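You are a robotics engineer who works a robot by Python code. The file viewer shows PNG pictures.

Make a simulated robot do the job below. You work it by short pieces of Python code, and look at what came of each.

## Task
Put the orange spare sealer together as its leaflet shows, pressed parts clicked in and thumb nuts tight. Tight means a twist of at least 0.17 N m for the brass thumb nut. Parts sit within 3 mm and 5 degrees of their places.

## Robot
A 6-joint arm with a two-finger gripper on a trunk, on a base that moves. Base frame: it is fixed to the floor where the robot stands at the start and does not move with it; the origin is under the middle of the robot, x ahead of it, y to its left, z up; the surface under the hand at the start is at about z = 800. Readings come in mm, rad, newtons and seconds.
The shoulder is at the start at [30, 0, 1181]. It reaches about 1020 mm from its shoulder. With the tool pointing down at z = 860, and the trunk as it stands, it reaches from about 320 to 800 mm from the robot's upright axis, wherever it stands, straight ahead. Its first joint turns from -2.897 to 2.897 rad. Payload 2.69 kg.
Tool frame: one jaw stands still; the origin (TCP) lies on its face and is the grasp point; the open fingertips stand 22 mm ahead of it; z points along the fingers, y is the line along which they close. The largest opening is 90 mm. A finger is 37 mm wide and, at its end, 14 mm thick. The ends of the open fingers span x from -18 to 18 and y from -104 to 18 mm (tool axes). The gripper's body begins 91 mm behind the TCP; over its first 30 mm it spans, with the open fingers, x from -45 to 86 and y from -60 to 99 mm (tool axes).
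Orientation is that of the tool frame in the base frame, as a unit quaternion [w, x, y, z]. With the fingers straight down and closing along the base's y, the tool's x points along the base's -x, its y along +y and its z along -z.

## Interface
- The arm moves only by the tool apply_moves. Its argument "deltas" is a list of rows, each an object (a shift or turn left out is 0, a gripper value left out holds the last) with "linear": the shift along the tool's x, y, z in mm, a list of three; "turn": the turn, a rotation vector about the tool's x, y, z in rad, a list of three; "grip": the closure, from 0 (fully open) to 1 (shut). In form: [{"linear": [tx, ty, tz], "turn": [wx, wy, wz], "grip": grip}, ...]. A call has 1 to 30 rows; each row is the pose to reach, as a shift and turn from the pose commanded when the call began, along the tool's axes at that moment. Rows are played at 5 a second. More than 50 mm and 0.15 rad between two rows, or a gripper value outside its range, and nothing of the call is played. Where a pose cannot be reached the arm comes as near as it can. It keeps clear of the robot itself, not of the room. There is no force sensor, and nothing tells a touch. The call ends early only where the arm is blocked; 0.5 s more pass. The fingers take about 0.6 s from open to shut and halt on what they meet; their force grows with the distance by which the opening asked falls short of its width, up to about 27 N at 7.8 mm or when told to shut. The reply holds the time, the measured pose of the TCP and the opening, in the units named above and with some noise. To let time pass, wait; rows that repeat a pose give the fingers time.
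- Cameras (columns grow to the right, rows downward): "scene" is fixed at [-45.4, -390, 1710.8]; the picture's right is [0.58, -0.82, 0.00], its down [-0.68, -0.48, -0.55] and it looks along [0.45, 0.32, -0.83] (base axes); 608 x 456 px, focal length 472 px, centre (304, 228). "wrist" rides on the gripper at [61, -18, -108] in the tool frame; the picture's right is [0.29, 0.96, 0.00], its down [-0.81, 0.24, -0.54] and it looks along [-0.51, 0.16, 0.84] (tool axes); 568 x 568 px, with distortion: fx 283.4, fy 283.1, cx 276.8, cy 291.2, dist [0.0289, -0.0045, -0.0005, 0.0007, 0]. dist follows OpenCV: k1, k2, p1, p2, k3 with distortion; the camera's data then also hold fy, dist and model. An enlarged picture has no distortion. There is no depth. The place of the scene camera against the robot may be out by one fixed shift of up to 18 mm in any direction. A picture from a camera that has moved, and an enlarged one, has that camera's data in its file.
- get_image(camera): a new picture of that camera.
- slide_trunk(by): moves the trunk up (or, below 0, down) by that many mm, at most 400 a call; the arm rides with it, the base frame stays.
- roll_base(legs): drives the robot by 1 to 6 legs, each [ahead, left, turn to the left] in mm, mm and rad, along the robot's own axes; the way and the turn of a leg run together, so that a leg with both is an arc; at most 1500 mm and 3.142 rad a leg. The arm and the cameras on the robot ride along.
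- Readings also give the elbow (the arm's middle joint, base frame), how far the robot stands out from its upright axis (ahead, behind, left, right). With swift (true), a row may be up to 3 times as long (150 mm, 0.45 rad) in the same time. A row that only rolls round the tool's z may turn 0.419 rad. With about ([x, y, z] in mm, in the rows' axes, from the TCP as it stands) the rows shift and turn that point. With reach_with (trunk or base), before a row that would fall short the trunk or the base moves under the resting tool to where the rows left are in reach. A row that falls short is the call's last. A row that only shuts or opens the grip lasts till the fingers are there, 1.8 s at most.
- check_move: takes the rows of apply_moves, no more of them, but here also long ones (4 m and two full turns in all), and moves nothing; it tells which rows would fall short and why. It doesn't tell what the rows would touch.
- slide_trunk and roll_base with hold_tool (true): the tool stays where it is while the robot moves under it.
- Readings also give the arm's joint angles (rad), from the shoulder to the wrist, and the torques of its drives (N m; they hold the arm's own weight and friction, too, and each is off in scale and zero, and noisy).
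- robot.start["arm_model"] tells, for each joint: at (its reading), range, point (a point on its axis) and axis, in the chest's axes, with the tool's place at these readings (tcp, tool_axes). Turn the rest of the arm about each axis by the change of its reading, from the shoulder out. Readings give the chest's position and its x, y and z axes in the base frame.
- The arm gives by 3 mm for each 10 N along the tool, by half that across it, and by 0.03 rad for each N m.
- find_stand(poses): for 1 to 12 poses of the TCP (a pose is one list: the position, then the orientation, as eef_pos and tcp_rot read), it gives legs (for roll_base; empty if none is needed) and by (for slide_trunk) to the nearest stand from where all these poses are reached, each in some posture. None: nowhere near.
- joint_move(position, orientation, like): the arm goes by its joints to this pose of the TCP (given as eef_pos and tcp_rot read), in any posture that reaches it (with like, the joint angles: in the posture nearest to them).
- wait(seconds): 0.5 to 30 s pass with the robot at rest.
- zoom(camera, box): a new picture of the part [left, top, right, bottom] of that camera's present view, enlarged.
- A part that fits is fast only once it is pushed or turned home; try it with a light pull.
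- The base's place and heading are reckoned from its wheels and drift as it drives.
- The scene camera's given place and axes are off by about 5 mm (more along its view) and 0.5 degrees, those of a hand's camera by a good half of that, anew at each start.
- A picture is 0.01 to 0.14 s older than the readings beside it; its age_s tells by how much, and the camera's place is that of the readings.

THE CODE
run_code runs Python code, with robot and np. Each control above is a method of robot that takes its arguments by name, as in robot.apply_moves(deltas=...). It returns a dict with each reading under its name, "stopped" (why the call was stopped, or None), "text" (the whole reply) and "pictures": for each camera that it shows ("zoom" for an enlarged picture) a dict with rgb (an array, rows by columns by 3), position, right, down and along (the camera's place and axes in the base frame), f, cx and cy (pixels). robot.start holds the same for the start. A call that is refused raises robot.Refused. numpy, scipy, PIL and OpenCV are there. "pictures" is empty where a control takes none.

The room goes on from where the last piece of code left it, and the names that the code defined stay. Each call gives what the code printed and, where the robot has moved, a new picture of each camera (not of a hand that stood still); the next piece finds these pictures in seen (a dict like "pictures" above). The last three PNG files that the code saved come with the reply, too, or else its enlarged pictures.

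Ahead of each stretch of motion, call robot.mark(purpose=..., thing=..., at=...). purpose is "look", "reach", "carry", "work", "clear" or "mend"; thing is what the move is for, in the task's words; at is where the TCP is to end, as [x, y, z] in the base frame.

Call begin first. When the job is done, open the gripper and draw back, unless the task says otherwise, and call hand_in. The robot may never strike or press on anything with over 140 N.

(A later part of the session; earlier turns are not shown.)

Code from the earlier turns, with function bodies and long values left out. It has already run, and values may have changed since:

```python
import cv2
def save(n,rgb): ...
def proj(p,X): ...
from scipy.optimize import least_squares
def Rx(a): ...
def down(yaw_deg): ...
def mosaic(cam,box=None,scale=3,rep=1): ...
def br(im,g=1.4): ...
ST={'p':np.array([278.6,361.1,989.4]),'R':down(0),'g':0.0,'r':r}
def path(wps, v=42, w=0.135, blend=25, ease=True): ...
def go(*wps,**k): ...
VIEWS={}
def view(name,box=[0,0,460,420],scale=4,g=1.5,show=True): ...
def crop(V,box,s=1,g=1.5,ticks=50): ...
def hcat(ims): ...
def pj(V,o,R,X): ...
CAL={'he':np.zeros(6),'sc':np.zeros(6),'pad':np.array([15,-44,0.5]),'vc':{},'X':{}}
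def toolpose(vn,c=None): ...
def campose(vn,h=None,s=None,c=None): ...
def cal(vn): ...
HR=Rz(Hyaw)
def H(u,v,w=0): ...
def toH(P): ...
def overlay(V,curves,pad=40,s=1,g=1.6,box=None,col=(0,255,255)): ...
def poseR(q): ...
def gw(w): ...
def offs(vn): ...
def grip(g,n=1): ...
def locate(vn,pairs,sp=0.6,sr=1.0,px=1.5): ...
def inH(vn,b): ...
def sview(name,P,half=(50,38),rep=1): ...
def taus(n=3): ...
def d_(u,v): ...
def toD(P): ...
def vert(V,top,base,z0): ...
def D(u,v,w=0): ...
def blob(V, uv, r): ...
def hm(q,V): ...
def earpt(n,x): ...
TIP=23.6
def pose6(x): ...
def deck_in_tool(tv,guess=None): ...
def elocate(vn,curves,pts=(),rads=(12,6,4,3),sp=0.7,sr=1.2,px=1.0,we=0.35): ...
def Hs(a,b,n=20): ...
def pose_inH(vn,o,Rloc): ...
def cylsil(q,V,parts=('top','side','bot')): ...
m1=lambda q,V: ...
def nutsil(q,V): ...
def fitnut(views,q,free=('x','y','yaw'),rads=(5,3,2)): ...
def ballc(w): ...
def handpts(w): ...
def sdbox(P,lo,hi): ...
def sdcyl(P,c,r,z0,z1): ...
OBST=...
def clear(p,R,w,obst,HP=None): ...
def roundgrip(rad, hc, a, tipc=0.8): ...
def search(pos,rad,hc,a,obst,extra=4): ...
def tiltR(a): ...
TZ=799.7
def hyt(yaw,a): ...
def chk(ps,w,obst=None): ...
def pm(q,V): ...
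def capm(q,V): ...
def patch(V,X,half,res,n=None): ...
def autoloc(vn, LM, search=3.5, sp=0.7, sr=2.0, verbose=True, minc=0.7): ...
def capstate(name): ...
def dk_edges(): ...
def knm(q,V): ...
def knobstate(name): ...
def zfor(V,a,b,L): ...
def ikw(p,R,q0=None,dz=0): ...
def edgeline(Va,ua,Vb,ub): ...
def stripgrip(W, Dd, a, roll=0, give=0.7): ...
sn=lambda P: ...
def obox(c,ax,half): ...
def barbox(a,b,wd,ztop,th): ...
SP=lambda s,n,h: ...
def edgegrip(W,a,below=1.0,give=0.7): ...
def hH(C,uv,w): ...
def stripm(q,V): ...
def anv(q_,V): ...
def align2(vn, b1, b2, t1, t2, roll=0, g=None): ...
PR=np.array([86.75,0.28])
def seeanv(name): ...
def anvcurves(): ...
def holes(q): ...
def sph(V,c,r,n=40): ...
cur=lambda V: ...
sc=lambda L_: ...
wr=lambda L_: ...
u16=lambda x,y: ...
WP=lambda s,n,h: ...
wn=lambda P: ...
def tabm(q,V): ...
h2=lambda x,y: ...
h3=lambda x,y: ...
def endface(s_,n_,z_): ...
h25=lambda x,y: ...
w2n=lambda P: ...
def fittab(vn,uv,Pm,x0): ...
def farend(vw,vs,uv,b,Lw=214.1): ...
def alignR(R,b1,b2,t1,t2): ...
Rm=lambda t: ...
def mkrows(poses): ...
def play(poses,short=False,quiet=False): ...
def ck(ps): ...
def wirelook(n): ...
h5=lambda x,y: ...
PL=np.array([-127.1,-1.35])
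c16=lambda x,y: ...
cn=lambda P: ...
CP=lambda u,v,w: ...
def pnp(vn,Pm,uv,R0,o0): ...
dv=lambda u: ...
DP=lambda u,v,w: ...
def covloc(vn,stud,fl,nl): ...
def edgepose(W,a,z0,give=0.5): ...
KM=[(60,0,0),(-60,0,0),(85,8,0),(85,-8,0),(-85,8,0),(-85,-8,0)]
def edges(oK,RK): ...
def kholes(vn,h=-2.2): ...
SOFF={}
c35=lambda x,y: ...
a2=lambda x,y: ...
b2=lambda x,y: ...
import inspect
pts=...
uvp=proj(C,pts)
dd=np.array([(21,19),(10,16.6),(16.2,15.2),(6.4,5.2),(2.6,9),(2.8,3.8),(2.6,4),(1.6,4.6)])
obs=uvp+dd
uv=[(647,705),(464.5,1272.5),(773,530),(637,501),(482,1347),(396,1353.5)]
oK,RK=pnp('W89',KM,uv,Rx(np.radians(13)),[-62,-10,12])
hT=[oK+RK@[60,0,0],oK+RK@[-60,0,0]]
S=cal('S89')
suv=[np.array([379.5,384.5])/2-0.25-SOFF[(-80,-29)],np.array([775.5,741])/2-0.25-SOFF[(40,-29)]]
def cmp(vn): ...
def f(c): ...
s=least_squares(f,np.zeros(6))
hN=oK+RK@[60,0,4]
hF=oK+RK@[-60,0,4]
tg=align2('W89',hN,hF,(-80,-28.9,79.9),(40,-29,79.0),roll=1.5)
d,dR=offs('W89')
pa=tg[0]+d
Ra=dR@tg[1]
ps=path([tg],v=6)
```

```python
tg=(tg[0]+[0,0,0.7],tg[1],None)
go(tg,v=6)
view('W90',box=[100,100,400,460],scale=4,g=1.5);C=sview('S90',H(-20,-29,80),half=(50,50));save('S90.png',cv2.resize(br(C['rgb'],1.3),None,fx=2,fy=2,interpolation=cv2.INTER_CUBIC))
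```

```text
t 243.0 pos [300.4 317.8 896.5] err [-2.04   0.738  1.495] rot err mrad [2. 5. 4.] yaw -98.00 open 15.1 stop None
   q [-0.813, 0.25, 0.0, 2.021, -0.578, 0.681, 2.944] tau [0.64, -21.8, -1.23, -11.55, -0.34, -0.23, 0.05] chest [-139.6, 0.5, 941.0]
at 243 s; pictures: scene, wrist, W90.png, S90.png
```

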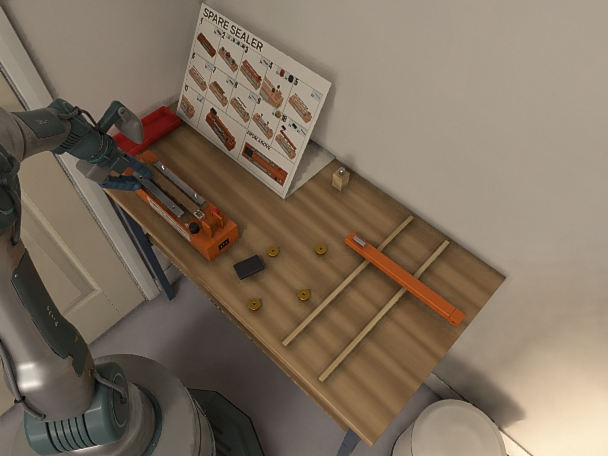

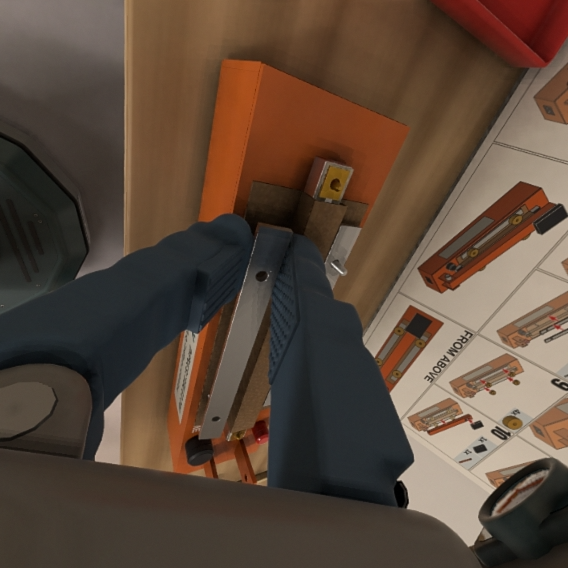

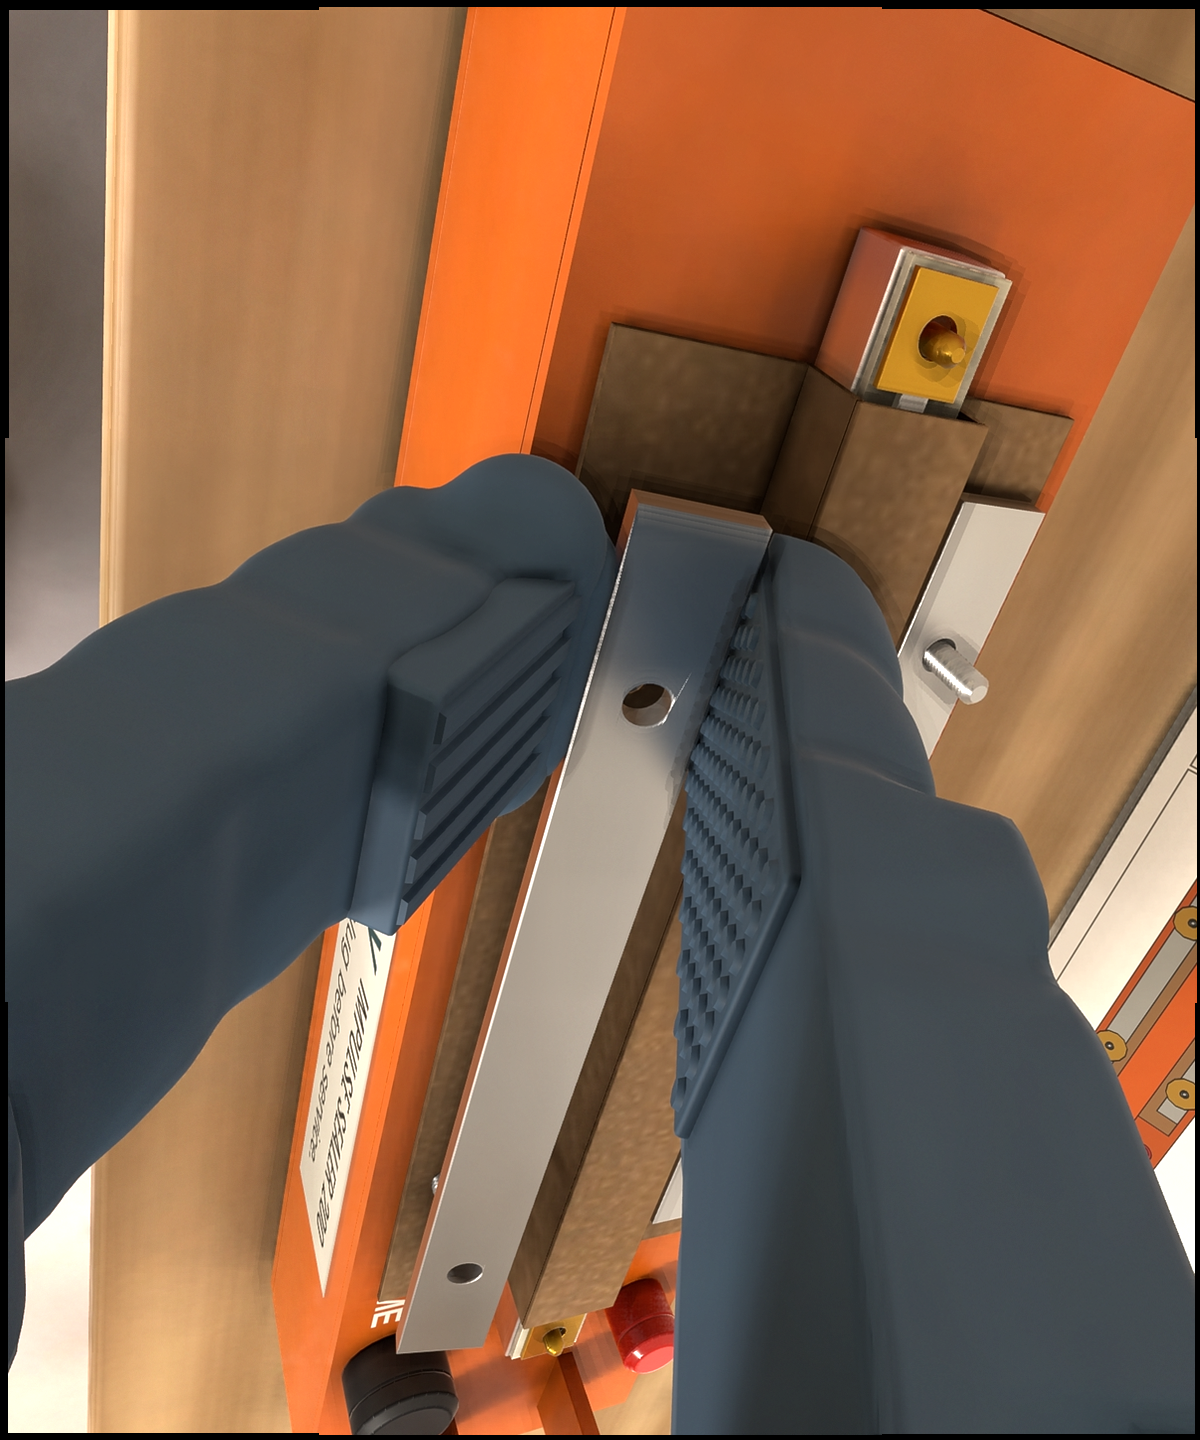

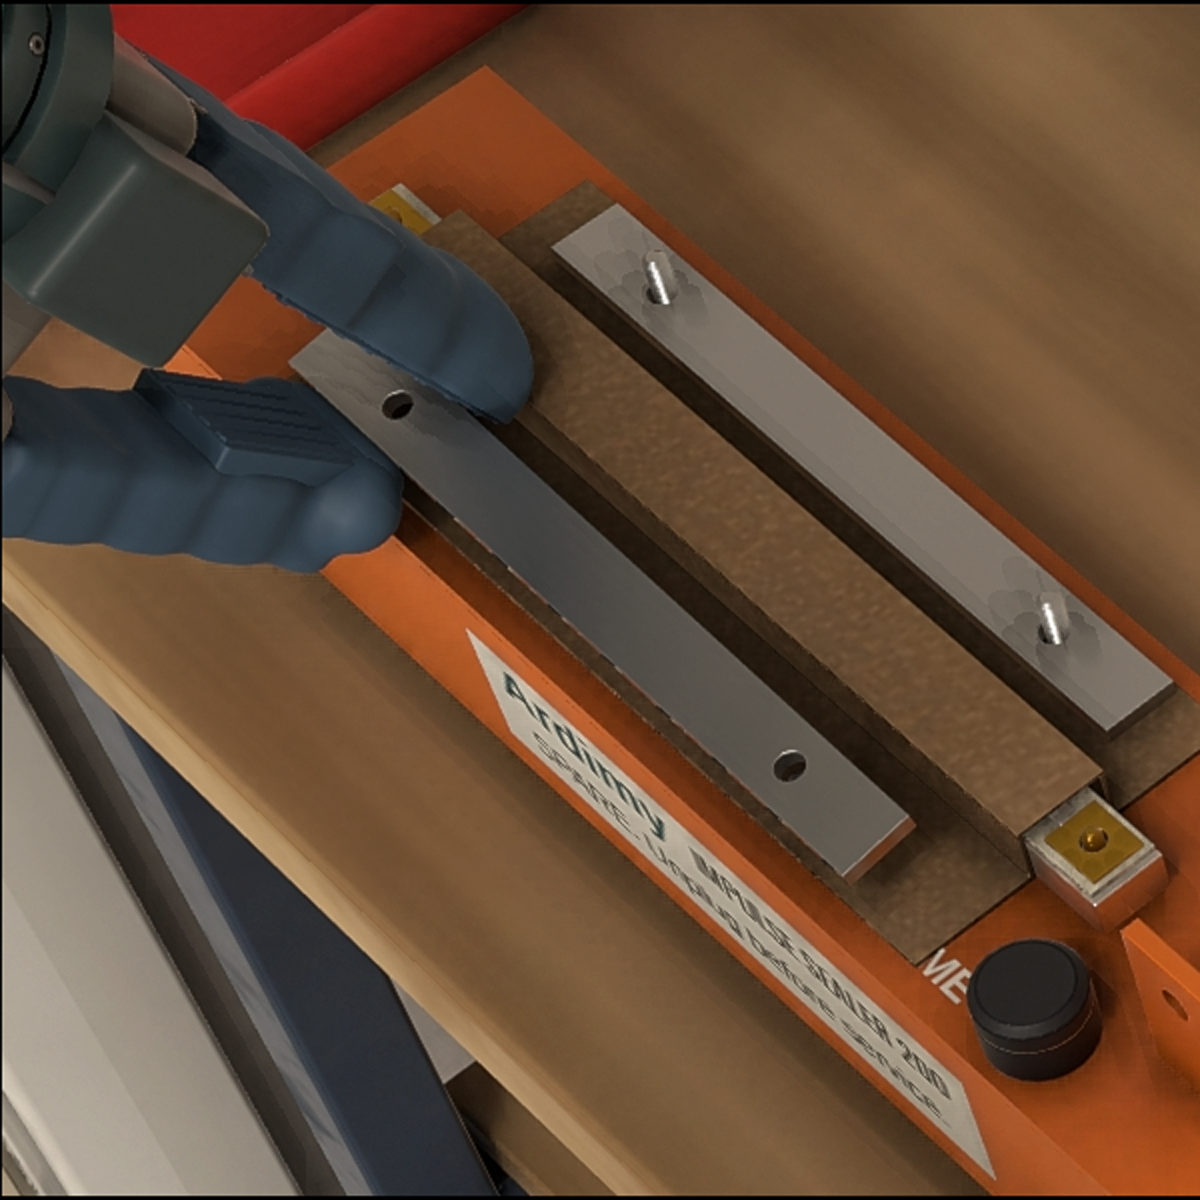

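```python
def joint(vw,vs,wpts,wuv,wsig,suv):
    S=cal(vs)
    def f(c):
        o,R=campose(vw,c=c);p_,R_=toolpose(vw,c)
        r=[((pj(VIEWS[vw],o,R,np.array(wpts))-np.array(wuv))/np.array(wsig)[:,None]).ravel()]
        for b,q in zip(hT,suv): r.append((proj(S,p_+R_@b)-q)/0.6)
        return np.r_[np.concatenate(r),(c[:3]-c0[:3])/0.8,(c[3:]-c0[3:])/2]
    s=least_squares(f,c0);print(s.x.round(2),s.fun.round(1));CAL['vc'][vw]=s.x
c0=CAL['vc']['W89'].copy()
S=cal('S90');suv=[np.array([397.5,405.5])/2-0.25-SOFF[(-80,-29)],np.array([790,765.5])/2-0.25-SOFF[(40,-29)]]
joint('W90','S90',[H(-80,29,79),H(*PL,79)],[(979.5,694),(958,355)],[1.5,6],suv);cmp('W90');print(kholes('W90',4))
C=cal('W90');save('a.png',hcat([crop(C,[610,670,690,740],8,1.8),crop(S,[180,185,220,225],14,1.6),crop(S,[375,363,415,403],14,1.6)]))
```

```text
[ 0.21 -0.31 -0.85 -3.04 -1.11  0.81] [ 0.1  0.7 -1.2 -1.3 -0.8 -0.2  0.3  0.6  1.2 -1.1  0.6 -0.7 -0.1  0.1]
W90 wrist [-80.32 -29.55  84.52] scene at that height [-80.13 -29.46  84.52]
W90 wrist [ 39.67 -29.91  83.56] scene at that height [ 39.48 -29.85  83.56]
[array([-80.35, -28.76,  80.6 ]), array([ 39.65, -29.11,  79.64])]
at 243 s; pictures: a.png
```

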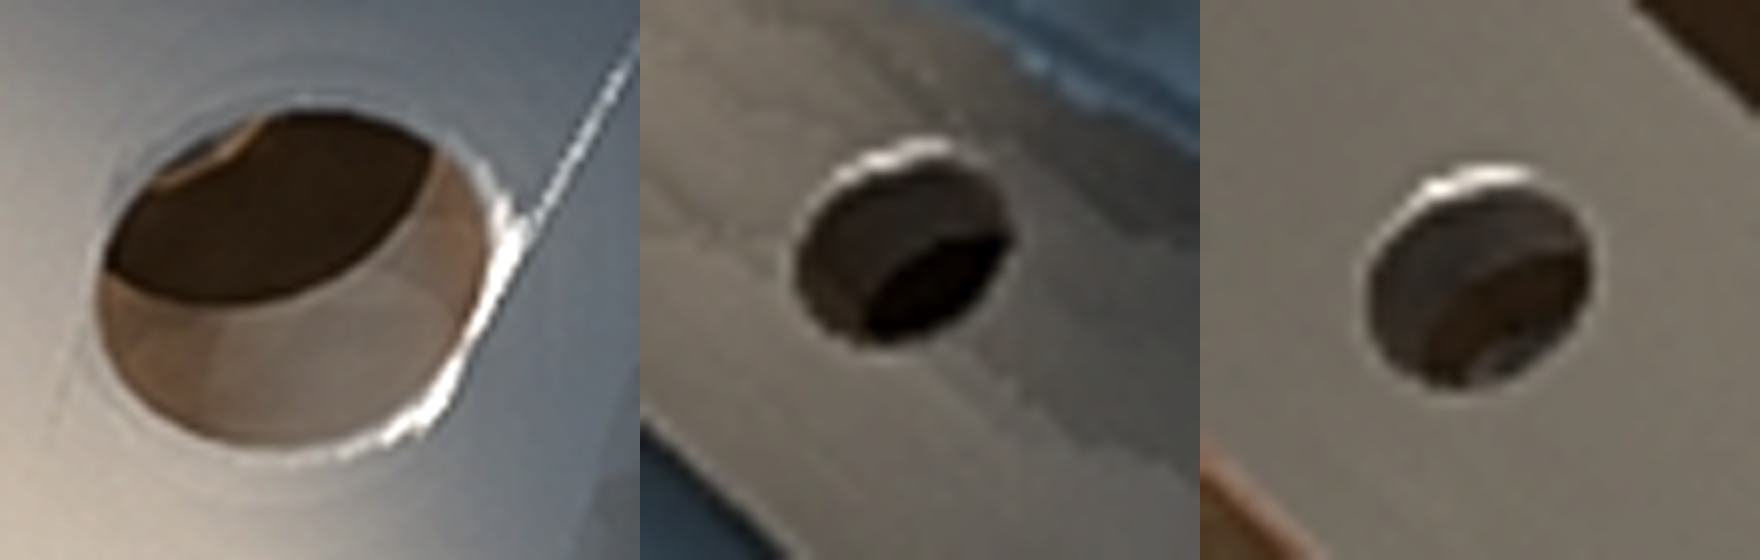

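```python
def ring(u,v,w,r,n=24): return np.array([H(u+r*np.cos(t),v+r*np.sin(t),w) for t in np.linspace(0,2*np.pi,n,endpoint=False)])
p_,R_=toolpose('W90')
def kring(t,h,r=2.9): return np.array([p_+R_@(oK+RK@[t+r*np.cos(a),r*np.sin(a),h]) for a in np.linspace(0,2*np.pi,30,endpoint=False)])
S2=dict(S);S2['cx']+=0.6;S2['cy']-=1.6
save('a.png',hcat([overlay(C,[ring(-80,-29,79,1.65),kring(60,0),kring(60,4)],s=8,g=1.8,box=[610,650,690,740]),overlay(S2,[ring(-80,-29,79,1.65),kring(60,0),kring(60,4)],s=14,box=[180,185,220,230]),overlay(S2,[ring(40,-29,79,1.65),kring(-60,0),kring(-60,4)],s=14,box=[375,363,415,408])]))
```

```text
at 243 s; pictures: a.png
```

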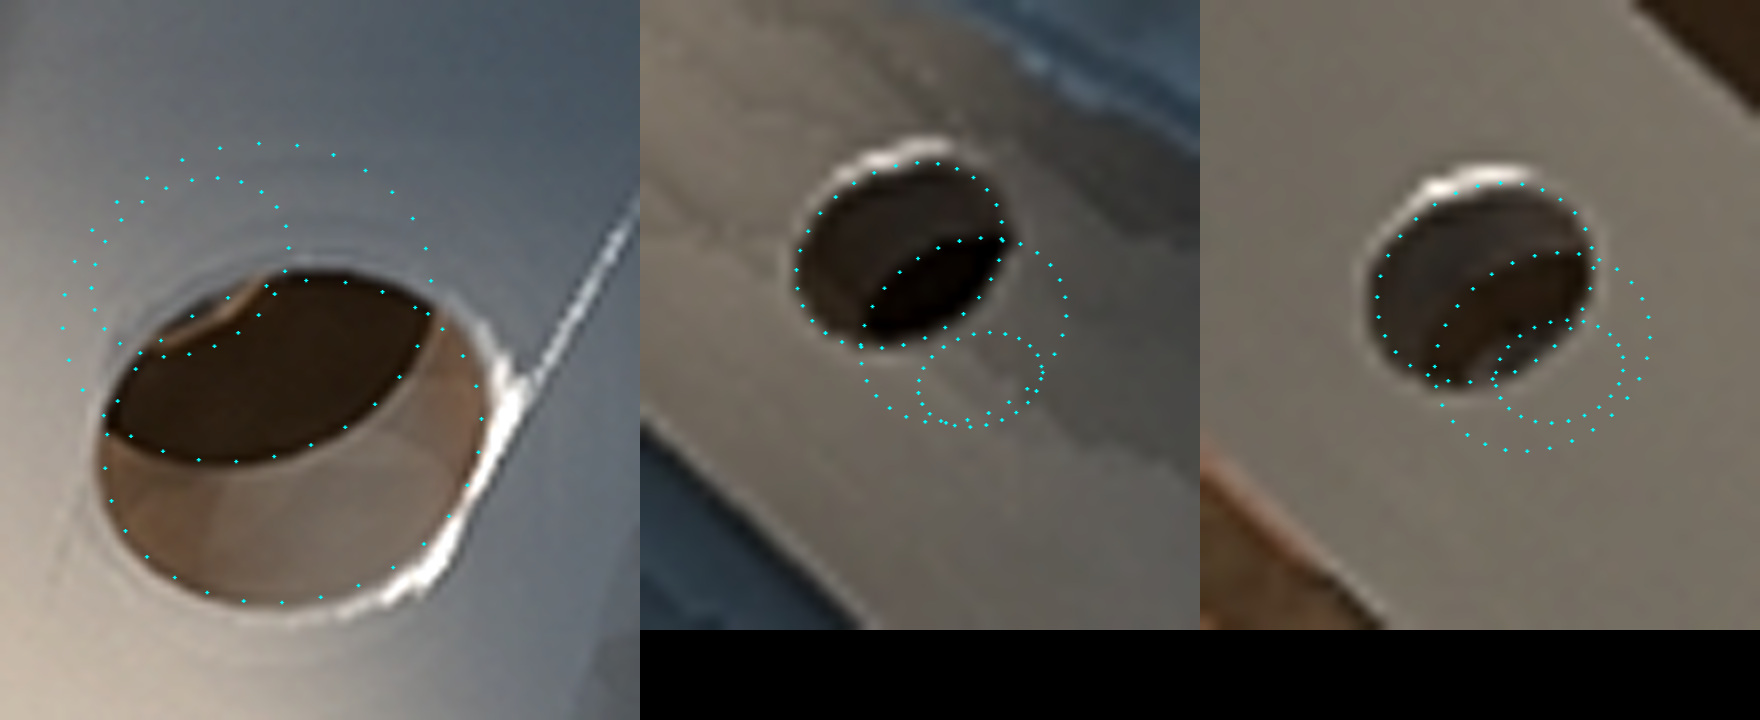

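```python
p0=ST['p'];R0=ST['R']
p1=p0+HR@[0.3,-0.15,-2.1]
play([((p0+p1)/2,R0,ST['g']),(p1,R0,ST['g'])])
view('W91',box=[200,220,340,460],scale=4,show=False);S=sview('S91',H(-20,-29,80),half=(50,50));C=cal('W91')
save('a.png',hcat([crop(C,[210,170,290,260],8,1.8),crop(S,[180,185,220,230],14,1.6),crop(S,[375,363,415,408],14,1.6)]))
```

```text
t 243.6 pos [301.3 315.  894.4] err [-0.95  -1.785  1.495] rot err mrad [-1.  5.  2.] yaw -98.05 open 15.1 stop None
   q [-0.812, 0.253, 0.0, 2.025, -0.583, 0.677, 2.95] tau [0.73, -21.68, -1.56, -11.03, -0.36, -0.23, 0.04] chest [-139.5, 0.6, 941.0]
at 244 s; pictures: scene, wrist, a.png
```

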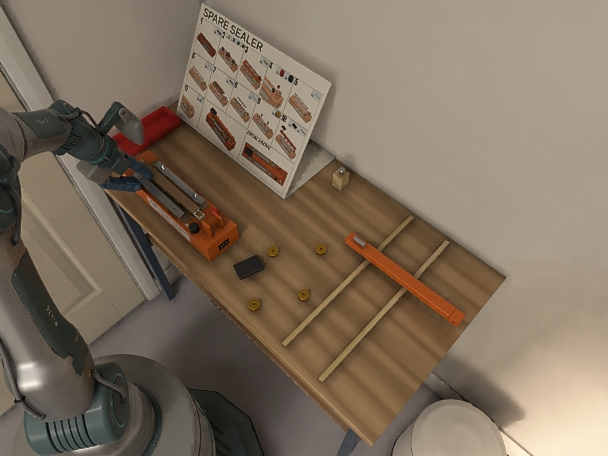

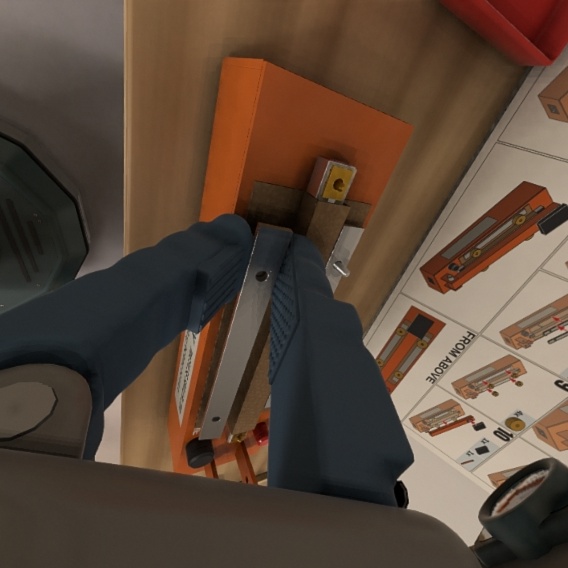

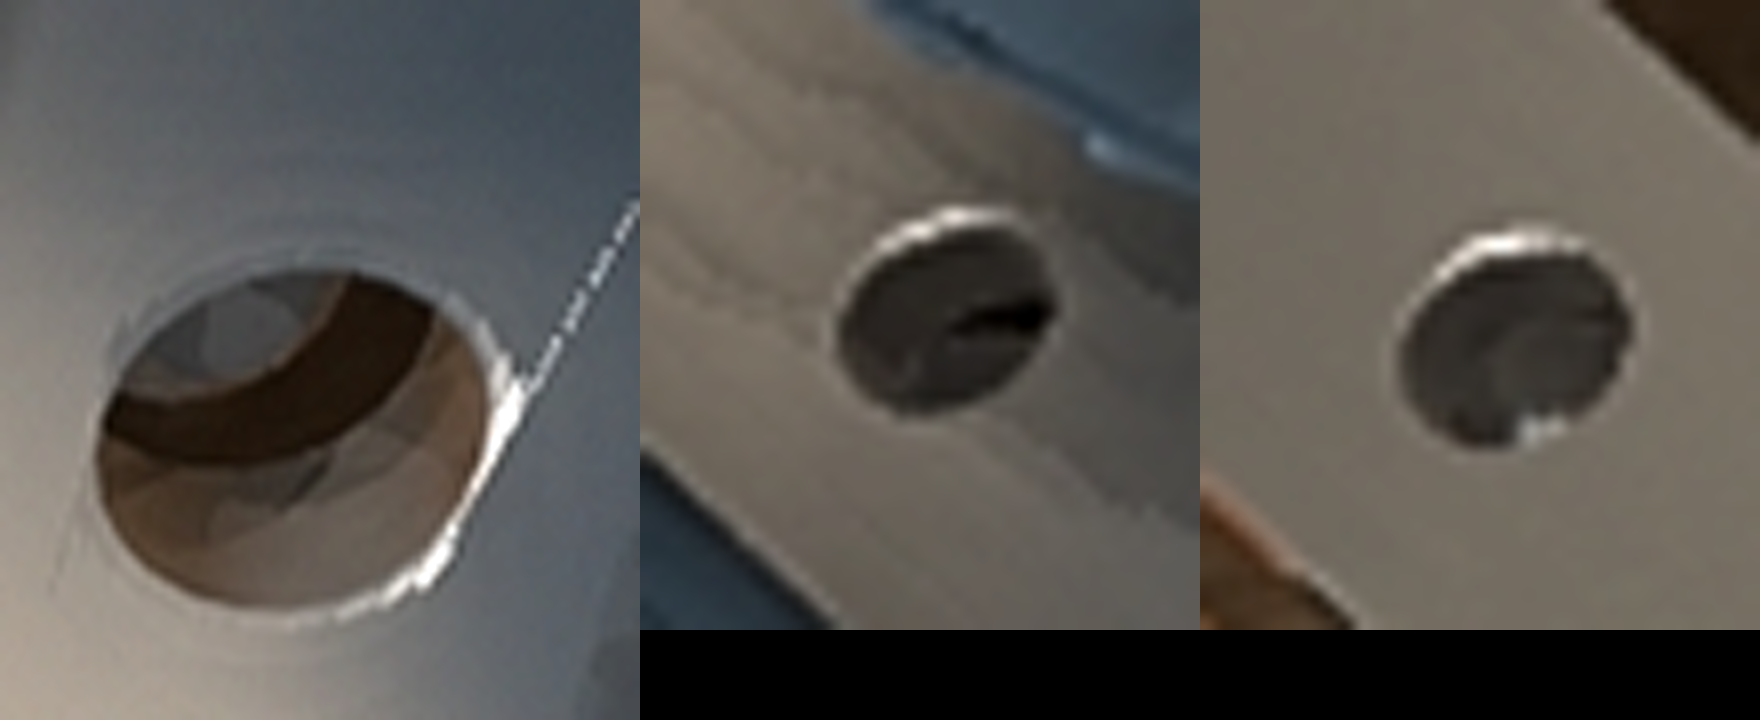

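```python
grip(gw(20.5))
view('W92',box=[100,100,400,460],scale=3,g=1.5);C=sview('S92',H(-20,-29,80),half=(50,50));save('S92.png',cv2.resize(br(C['rgb'],1.3),None,fx=2,fy=2,interpolation=cv2.INTER_CUBIC))
```

```text
t 244.4 pos [300.9 314.9 894.1] err [-1.35  -1.885  1.195] rot err mrad [ 6. -2.  3.] yaw -98.16 open 20.3 stop None
at 244 s; pictures: scene, wrist, W92.png, S92.png
```

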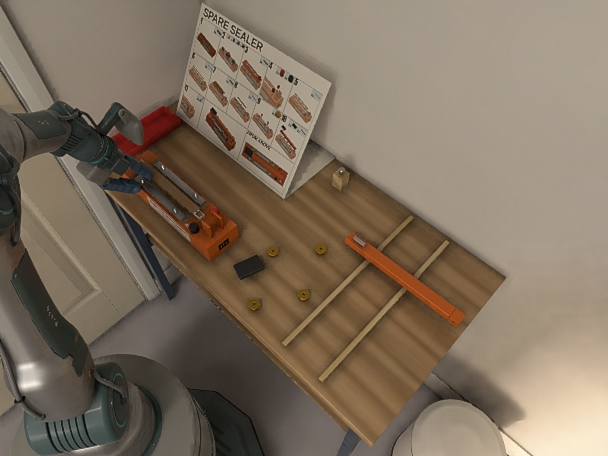

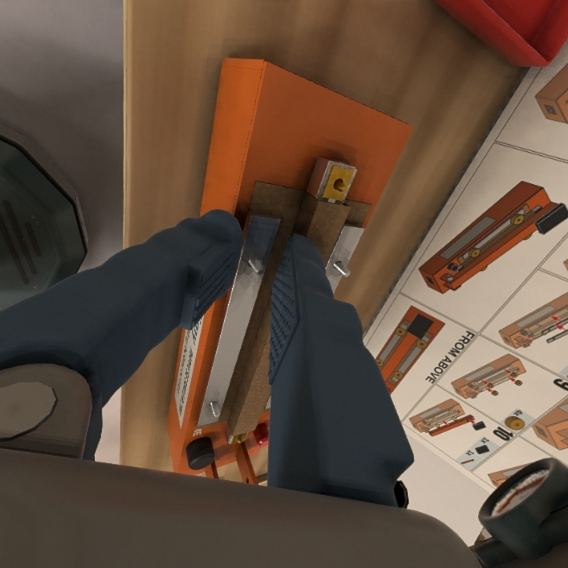

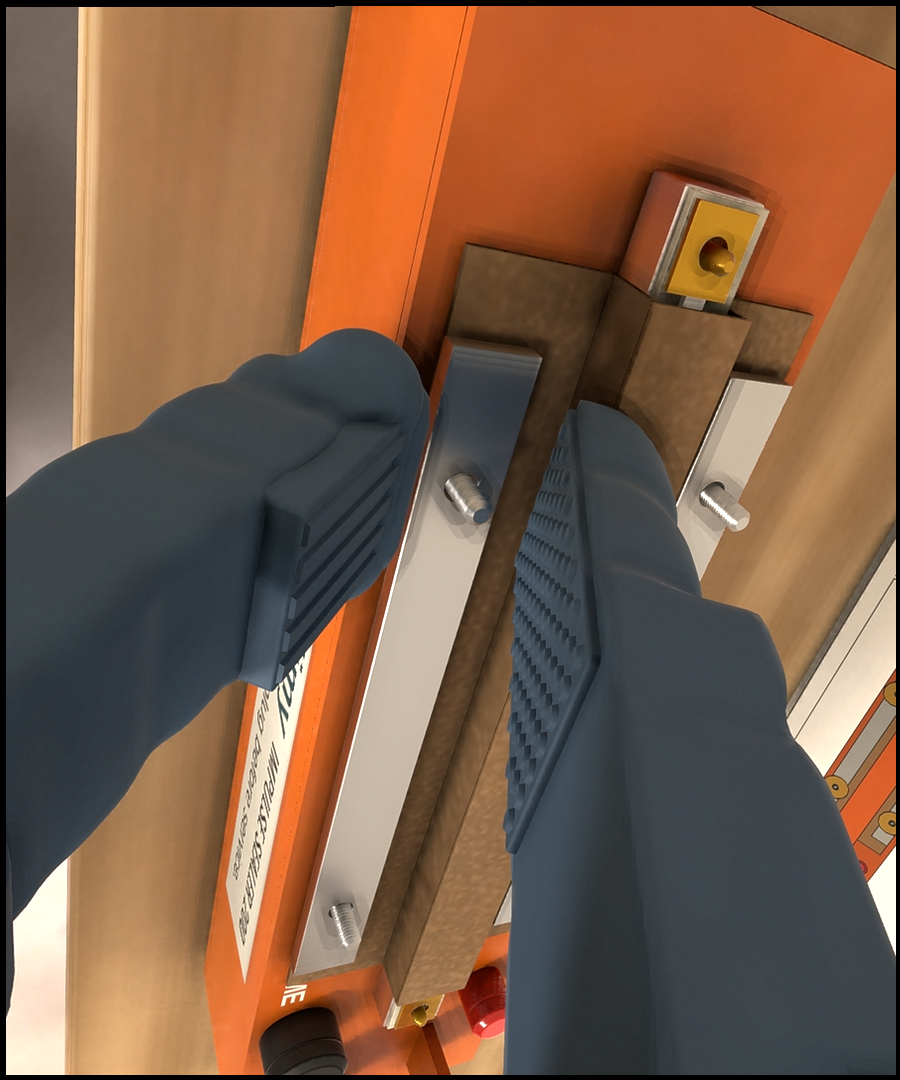

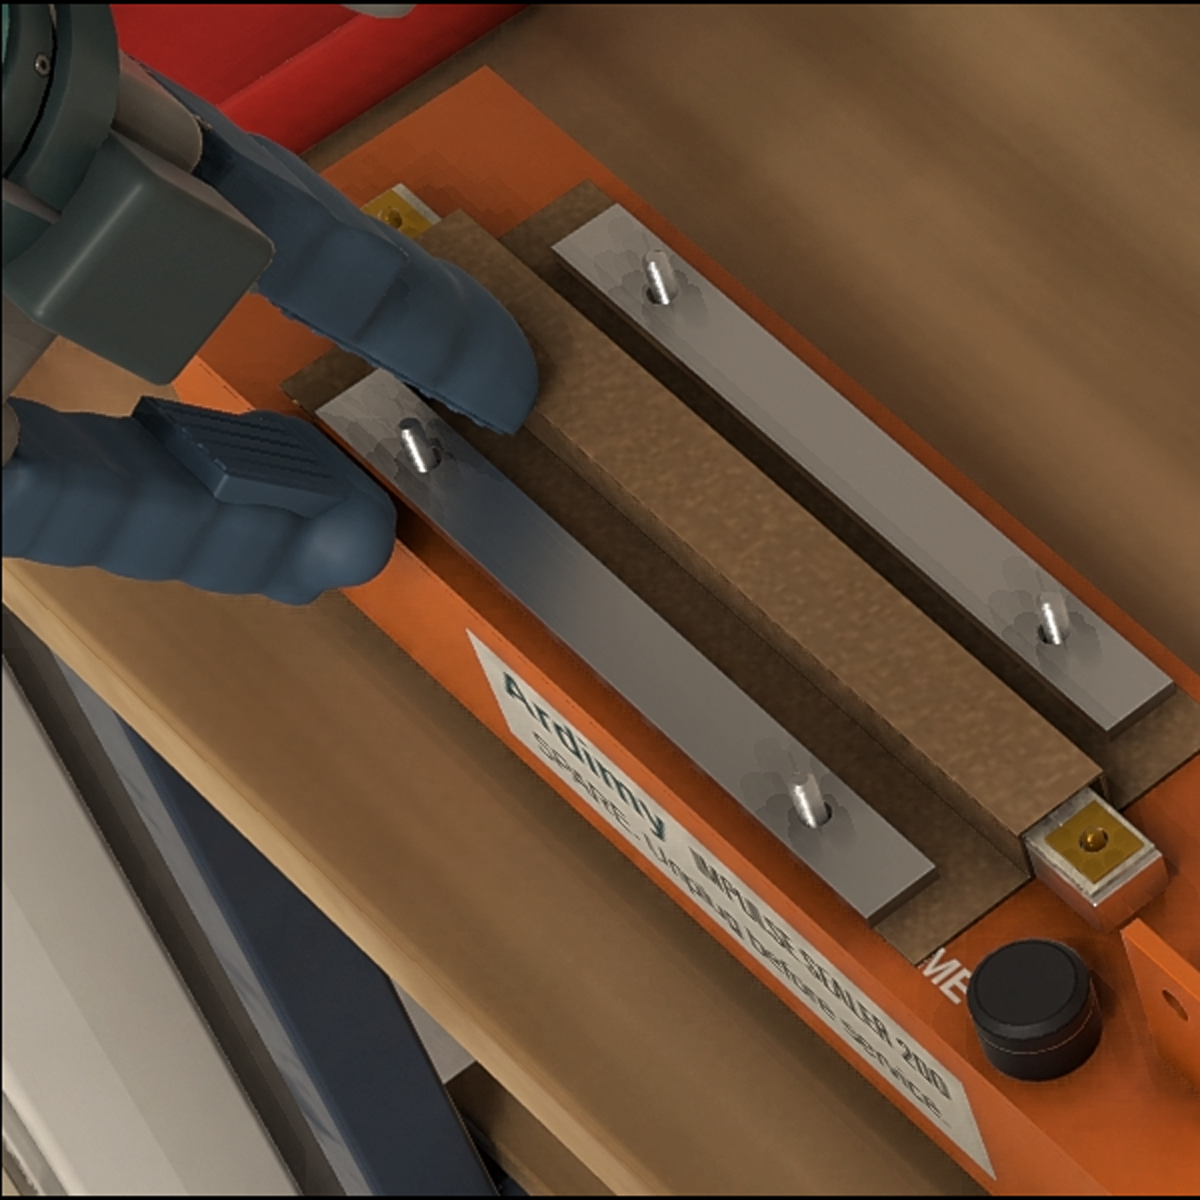

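```python
V=view('L2',box=[350,150,568,480],scale=6,show=False)
im=br(V['rgb'],1.4)
# rectify the leaflet roughly by turning the picture
im=cv2.rotate(im,cv2.ROTATE_90_COUNTERCLOCKWISE)
M=cv2.getRotationMatrix2D((im.shape[1]/2,im.shape[0]/2),35,0.9)
save('a.png',cv2.warpAffine(im,M,(im.shape[1],im.shape[0]))[:, :1800])
a=robot.zoom(camera='scene',box=[195,85,315,200])['pictures']['zoom'];print(a['rgb'].shape)
V=mosaic('scene',[195,85,315,200],scale=6);save('b.png',cv2.resize(br(V['rgb'],1.3),None,fx=2,fy=2,interpolation=cv2.INTER_CUBIC))
```

```text
(456, 608, 3)
at 244 s; pictures: a.png, b.png
```

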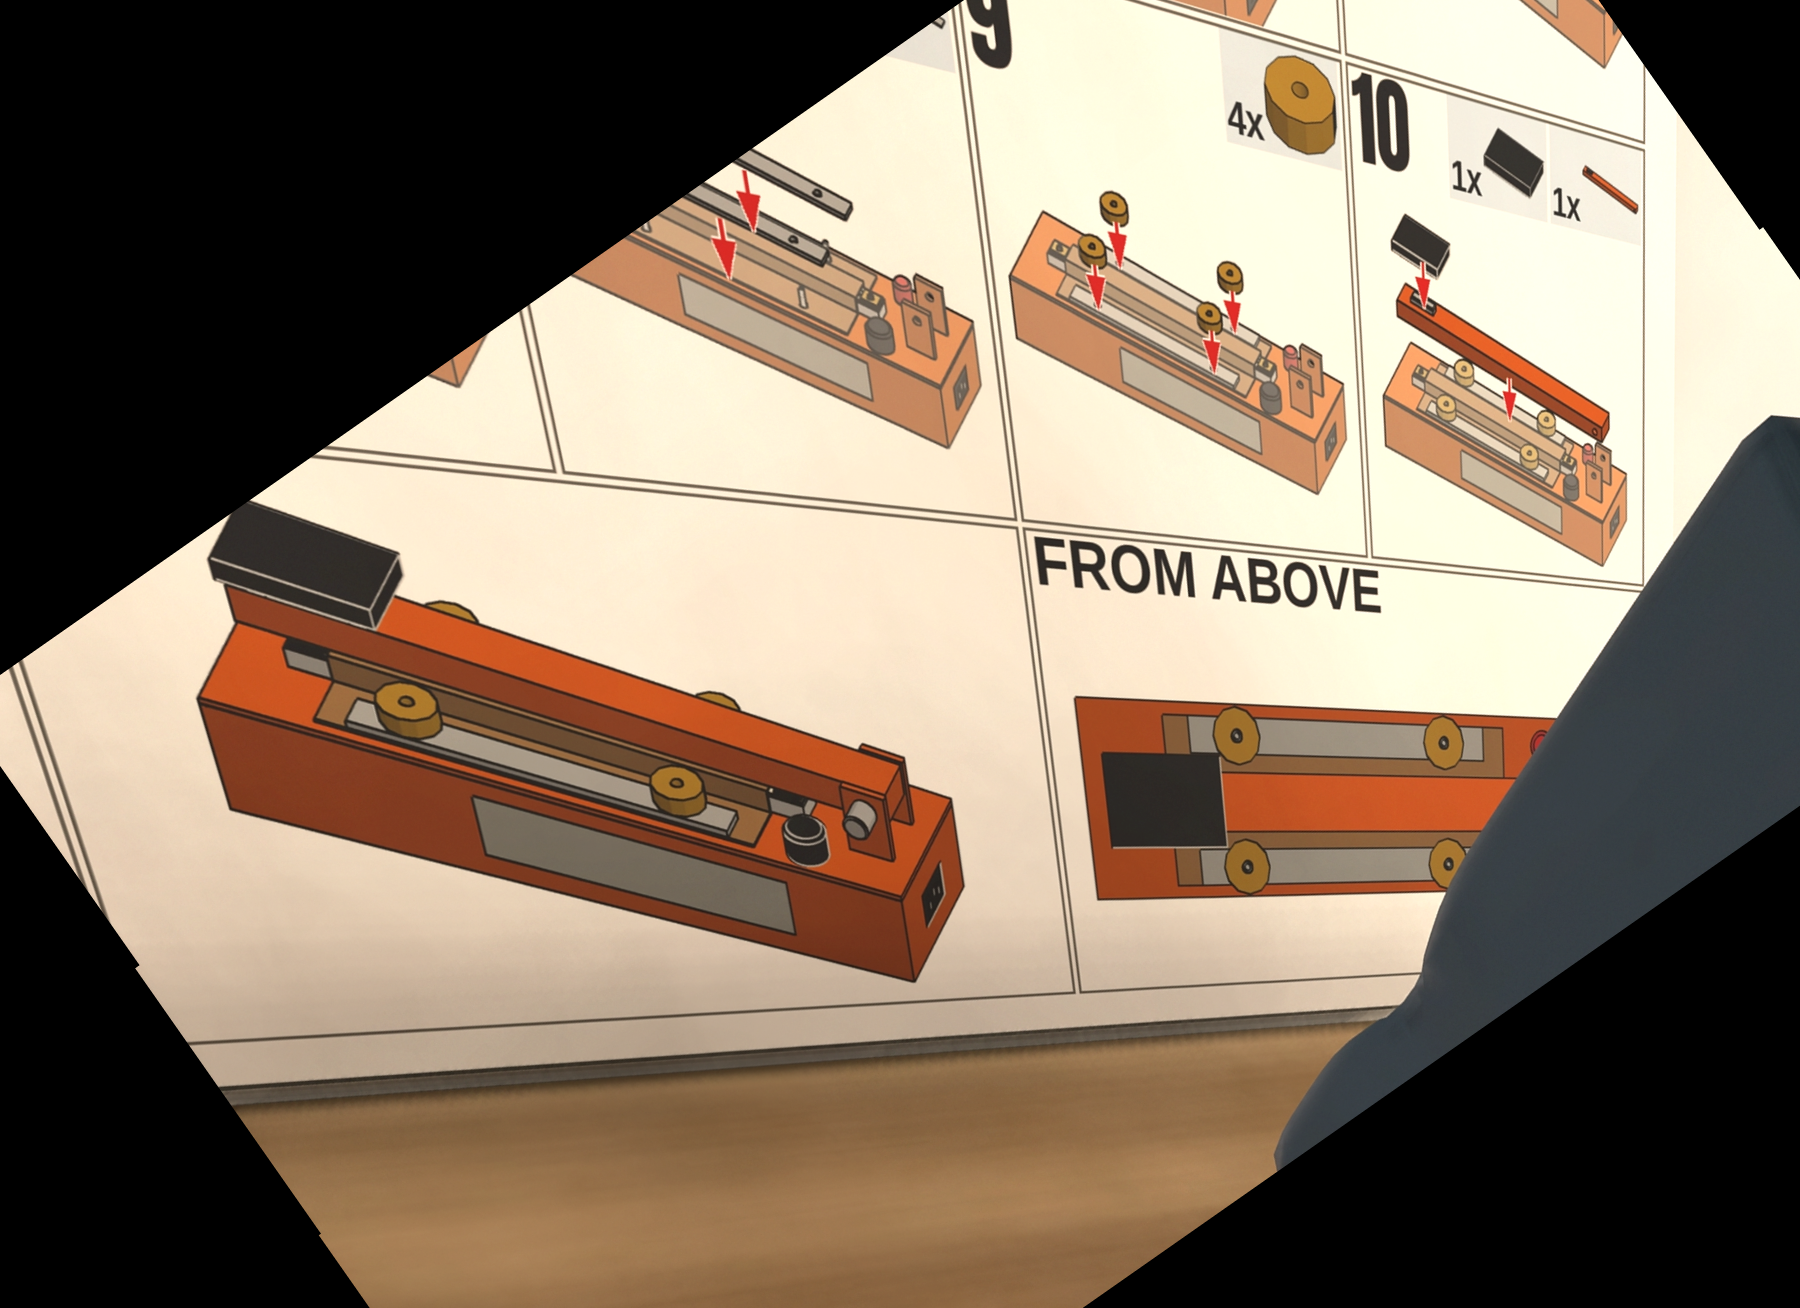

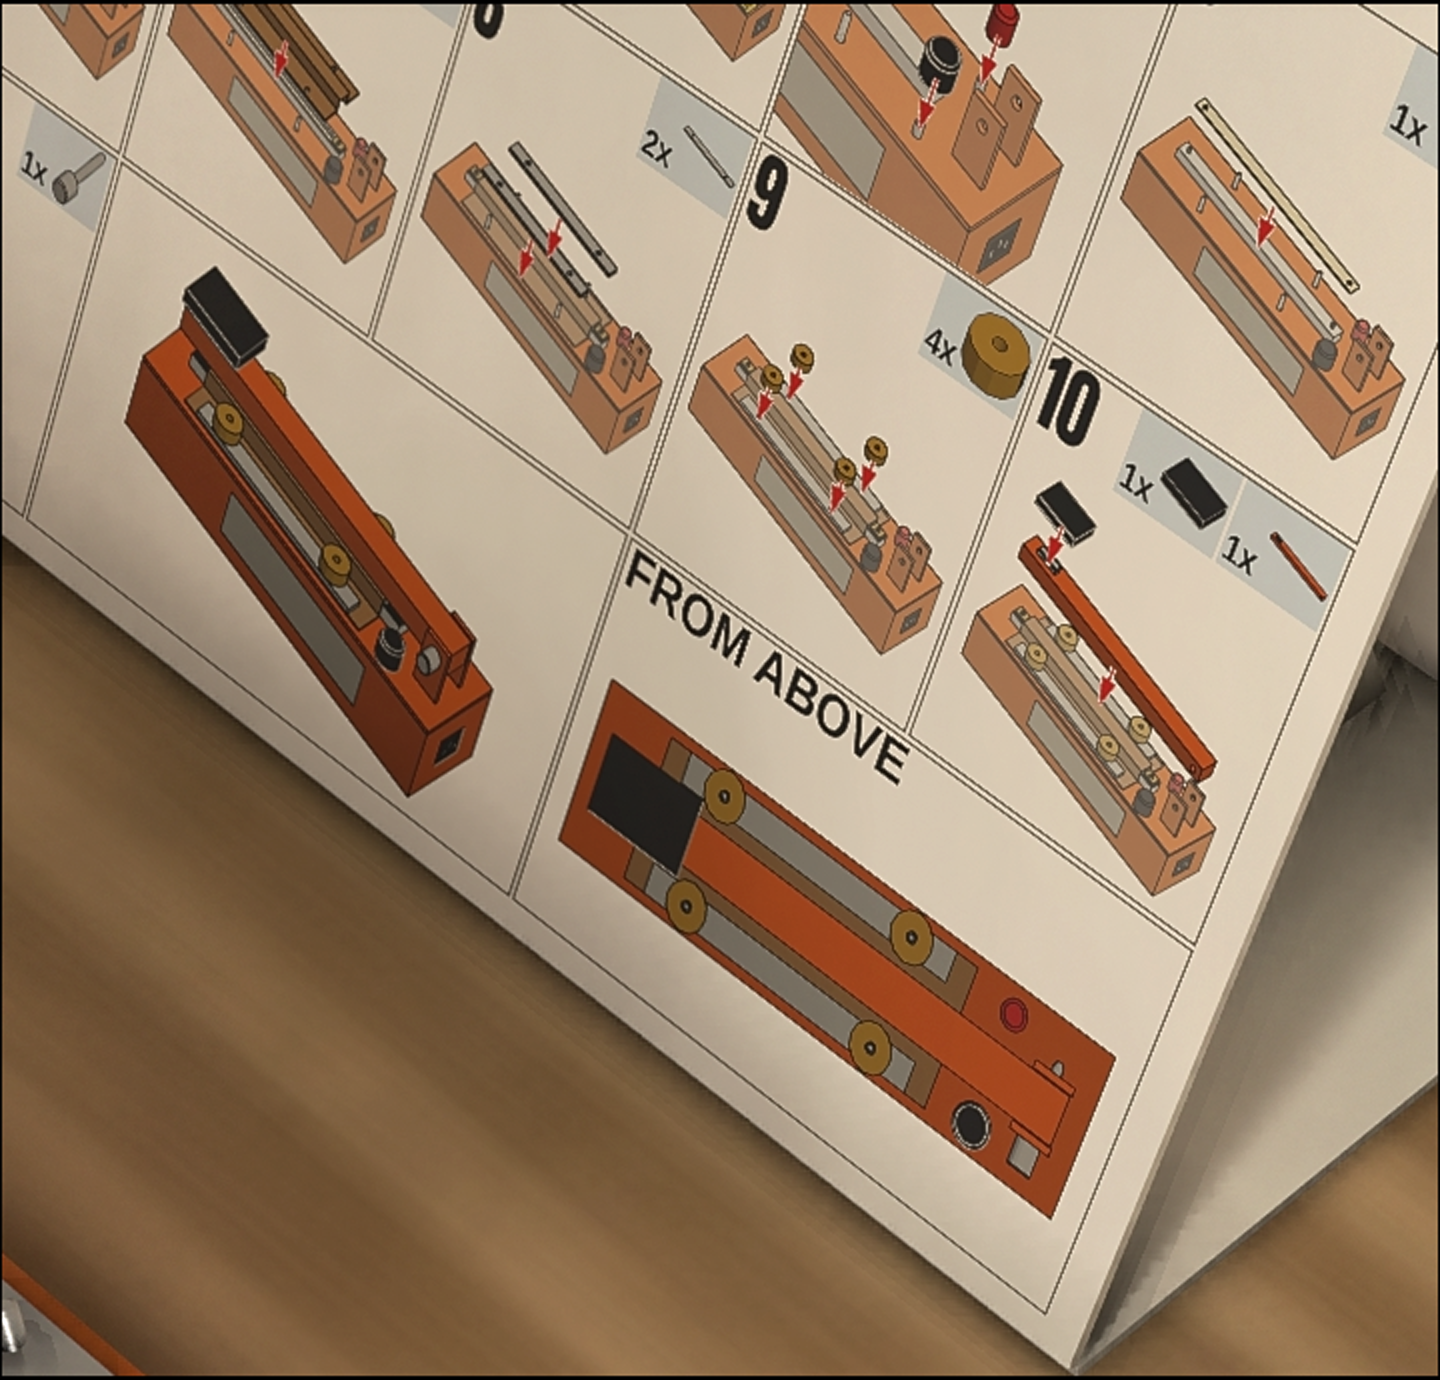

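```python
OBST['clN']=lambda Q: sdbox(Q,[-105,-37,64.8],[65,-21,68.8])
OBST['clF']=lambda Q: sdbox(Q,[-105,21,64.8],[65,37,68.8])
def nutb(z0,a): return np.array([0,0,z0])+Rx(np.radians(a))@[0,-12,0]   # centre of the nut's top in the tool frame
def nutpose(P,yaw,z0,a,b=None):
    R=down(yaw)@tiltR(a);return np.array(P)-R@(nutb(z0,a) if b is None else b),R
for z0,a in [(19,14.5),(18,15),(19.5,13),(19.5,16)]:
    w,phi=edgepose(24,a,z0);p_,R_=nutpose([0,0,0],0,z0,a)
    print(z0,a,'open',w,'phi',phi,'to face',round(phi-a,1),'tip',(p_+R_@[0,0,TIP]).round(1),'ball',(p_+R_@np.r_[0,ballc(w)]).round(1))
    HP=handpts(w)
    ob={k_:f_ for k_,f_ in OBST.items() if k_ not in('sNR',)}
    print('  ',[(y_,round(clear(toH(nutpose(H(40,-29,82.3),y_,z0,a)[0]),HR.T@nutpose(H(40,-29,82.3),y_,z0,a)[1],w,ob,HP)[0],1)) for y_ in range(210,-160,-15)])
for st in [(40,-29),(-80,-29),(40,29),(-80,29)]:
    q=None;out=[]
    for y_ in np.r_[np.arange(30,240,10)]:
        q,e=ikw(*nutpose(H(*st,85),y_,19,14.5),q0=q);out.append((int(y_),q[6]))
    print(st,[o for o in out if o[1]<-2.6]);q=None;out=[]
    for y_ in np.r_[np.arange(30,-170,-10)]:
        q,e=ikw(*nutpose(H(*st,85),y_,19,14.5),q0=q);out.append((int(y_),q[6]))
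    print(st,[o for o in out if o[1]>2.6])
```

```text
19 14.5 open 21.1 phi 33.0 to face 18.5 tip [ 0.  13.2 -4.5] ball [  0.  -21.    3.3]
   [(210, 0.2), (195, 0.2), (180, 0.2), (165, -0.7), (150, -2.0), (135, -2.0), (120, -2.0), (105, -2.0), (90, -2.0), (75, -2.0), (60, -2.0), (45, -2.0), (30, -2.0), (15, -2.0), (0, -0.8), (-15, 0.2), (-30, 0.2), (-45, 0.2), (-60, 0.2), (-75, 0.2), (-90, 1.3), (-105, 1.3), (-120, 0.3), (-135, 0.2), (-150, 0.2)]
18 15 open 21.8 phi 24.4 to face 9.4 tip [ 0.  13.4 -5.4] ball [  0.  -21.4   1.7]
   [(210, -0.7), (195, -0.7), (180, -0.7), (165, -2.0), (150, -3.6), (135, -3.6), (120, -3.6), (105, -3.6), (90, -3.6), (75, -3.6), (60, -3.6), (45, -3.6), (30, -3.6), (15, -3.6), (0, -2.1), (-15, -0.7), (-30, -0.7), (-45, -0.7), (-60, -0.7), (-75, -0.3), (-90, 0.4), (-105, 0.4), (-120, -0.1), (-135, -0.7), (-150, -0.7)]
19.5 13 open 20.3 phi 42.3 to face 29.3 tip [ 0.  12.9 -4. ] ball [  0.  -20.2   5. ]
   [(210, 0.7), (195, 0.7), (180, 0.7), (165, 0.8), (150, -0.3), (135, -0.3), (120, -0.3), (105, -0.3), (90, -0.3), (75, -0.3), (60, -0.3), (45, -0.3), (30, -0.3), (15, -0.3), (0, 0.8), (-15, 0.7), (-30, 0.7), (-45, 0.7), (-60, 0.7), (-75, 0.7), (-90, 1.7), (-105, 1.7), (-120, 0.8), (-135, 0.7), (-150, 0.7)]
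19.5 16 open 21.0 phi 32.5 to face 16.5 tip [ 0.  13.1 -3.9] ball [  0.  -21.1   3. ]
   [(210, 0.8), (195, 0.8), (180, 0.8), (165, -1.0), (150, -2.3), (135, -2.3), (120, -2.3), (105, -2.3), (90, -2.3), (75, -2.3), (60, -2.3), (45, -2.3), (30, -2.3), (15, -2.3), (0, -1.1), (-15, 0.8), (-30, 0.8), (-45, 0.8), (-60, 0.8), (-75, 0.8), (-90, 1.8), (-105, 1.9), (-120, 0.8), (-135, 0.8), (-150, 0.8)]
(40, -29) [(200, np.float64(-2.74)), (210, np.float64(-2.9)), (220, np.float64(-3.06)), (230, np.float64(-3.23))]
(40, -29) [(-110, np.float64(2.68)), (-120, np.float64(2.87)), (-130, np.float64(3.05)), (-140, np.float64(3.23)), (-150, np.float64(3.39)), (-160, np.float64(3.54))]
(-80, -29) [(200, np.float64(-2.62)), (210, np.float64(-2.77)), (220, np.float64(-2.92)), (230, np.float64(-3.09))]
(-80, -29) [(-100, np.float64(2.66)), (-110, np.float64(2.85)), (-120, np.float64(3.03)), (-130, np.float64(3.2)), (-140, np.float64(3.36)), (-150, np.float64(3.51)), (-160, np.float64(3.67))]
(40, 29) [(190, np.float64(-2.68)), (200, np.float64(-2.83)), (210, np.float64(-2.99)), (220, np.float64(-3.15)), (230, np.float64(-3.32))]
(40, 29) [(-120, np.float64(2.77)), (-130, np.float64(2.96)), (-140, np.float64(3.13)), (-150, np.float64(3.3)), (-160, np.float64(3.46))]
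(-80, 29) [(200, np.float64(-2.7)), (210, np.float64(-2.86)), (220, np.float64(-3.02)), (230, np.float64(-3.18))]
(-80, 29) [(-110, np.float64(2.74)), (-120, np.float64(2.93)), (-130, np.float64(3.1)), (-140, np.float64(3.27)), (-150, np.float64(3.42)), (-160, np.float64(3.58))]
at 244 s; pictures: none, as the robot has not moved
```

```python
NUT={}
ims=[]
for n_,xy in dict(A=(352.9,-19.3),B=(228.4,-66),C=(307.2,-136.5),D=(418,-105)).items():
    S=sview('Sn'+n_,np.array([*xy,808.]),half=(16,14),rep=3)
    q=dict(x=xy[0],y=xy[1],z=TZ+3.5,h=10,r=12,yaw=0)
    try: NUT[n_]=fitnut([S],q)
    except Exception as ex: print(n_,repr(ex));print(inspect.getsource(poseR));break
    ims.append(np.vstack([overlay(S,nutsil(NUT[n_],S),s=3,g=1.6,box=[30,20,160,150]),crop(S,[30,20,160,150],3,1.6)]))
save('a.png',hcat(ims))
S=sview('Spad',np.array([300,-5,810.]),half=(30,26),rep=2);save('b.png',crop(S,[0,0,360,312],4,1.8))
```

```text
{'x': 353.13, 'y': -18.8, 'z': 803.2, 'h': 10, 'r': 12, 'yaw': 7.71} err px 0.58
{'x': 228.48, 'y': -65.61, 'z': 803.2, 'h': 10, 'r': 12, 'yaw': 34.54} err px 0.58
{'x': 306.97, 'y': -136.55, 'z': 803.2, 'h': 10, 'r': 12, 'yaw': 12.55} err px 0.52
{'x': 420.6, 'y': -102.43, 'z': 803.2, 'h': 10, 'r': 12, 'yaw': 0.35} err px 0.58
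at 244 s; pictures: a.png, b.png
```

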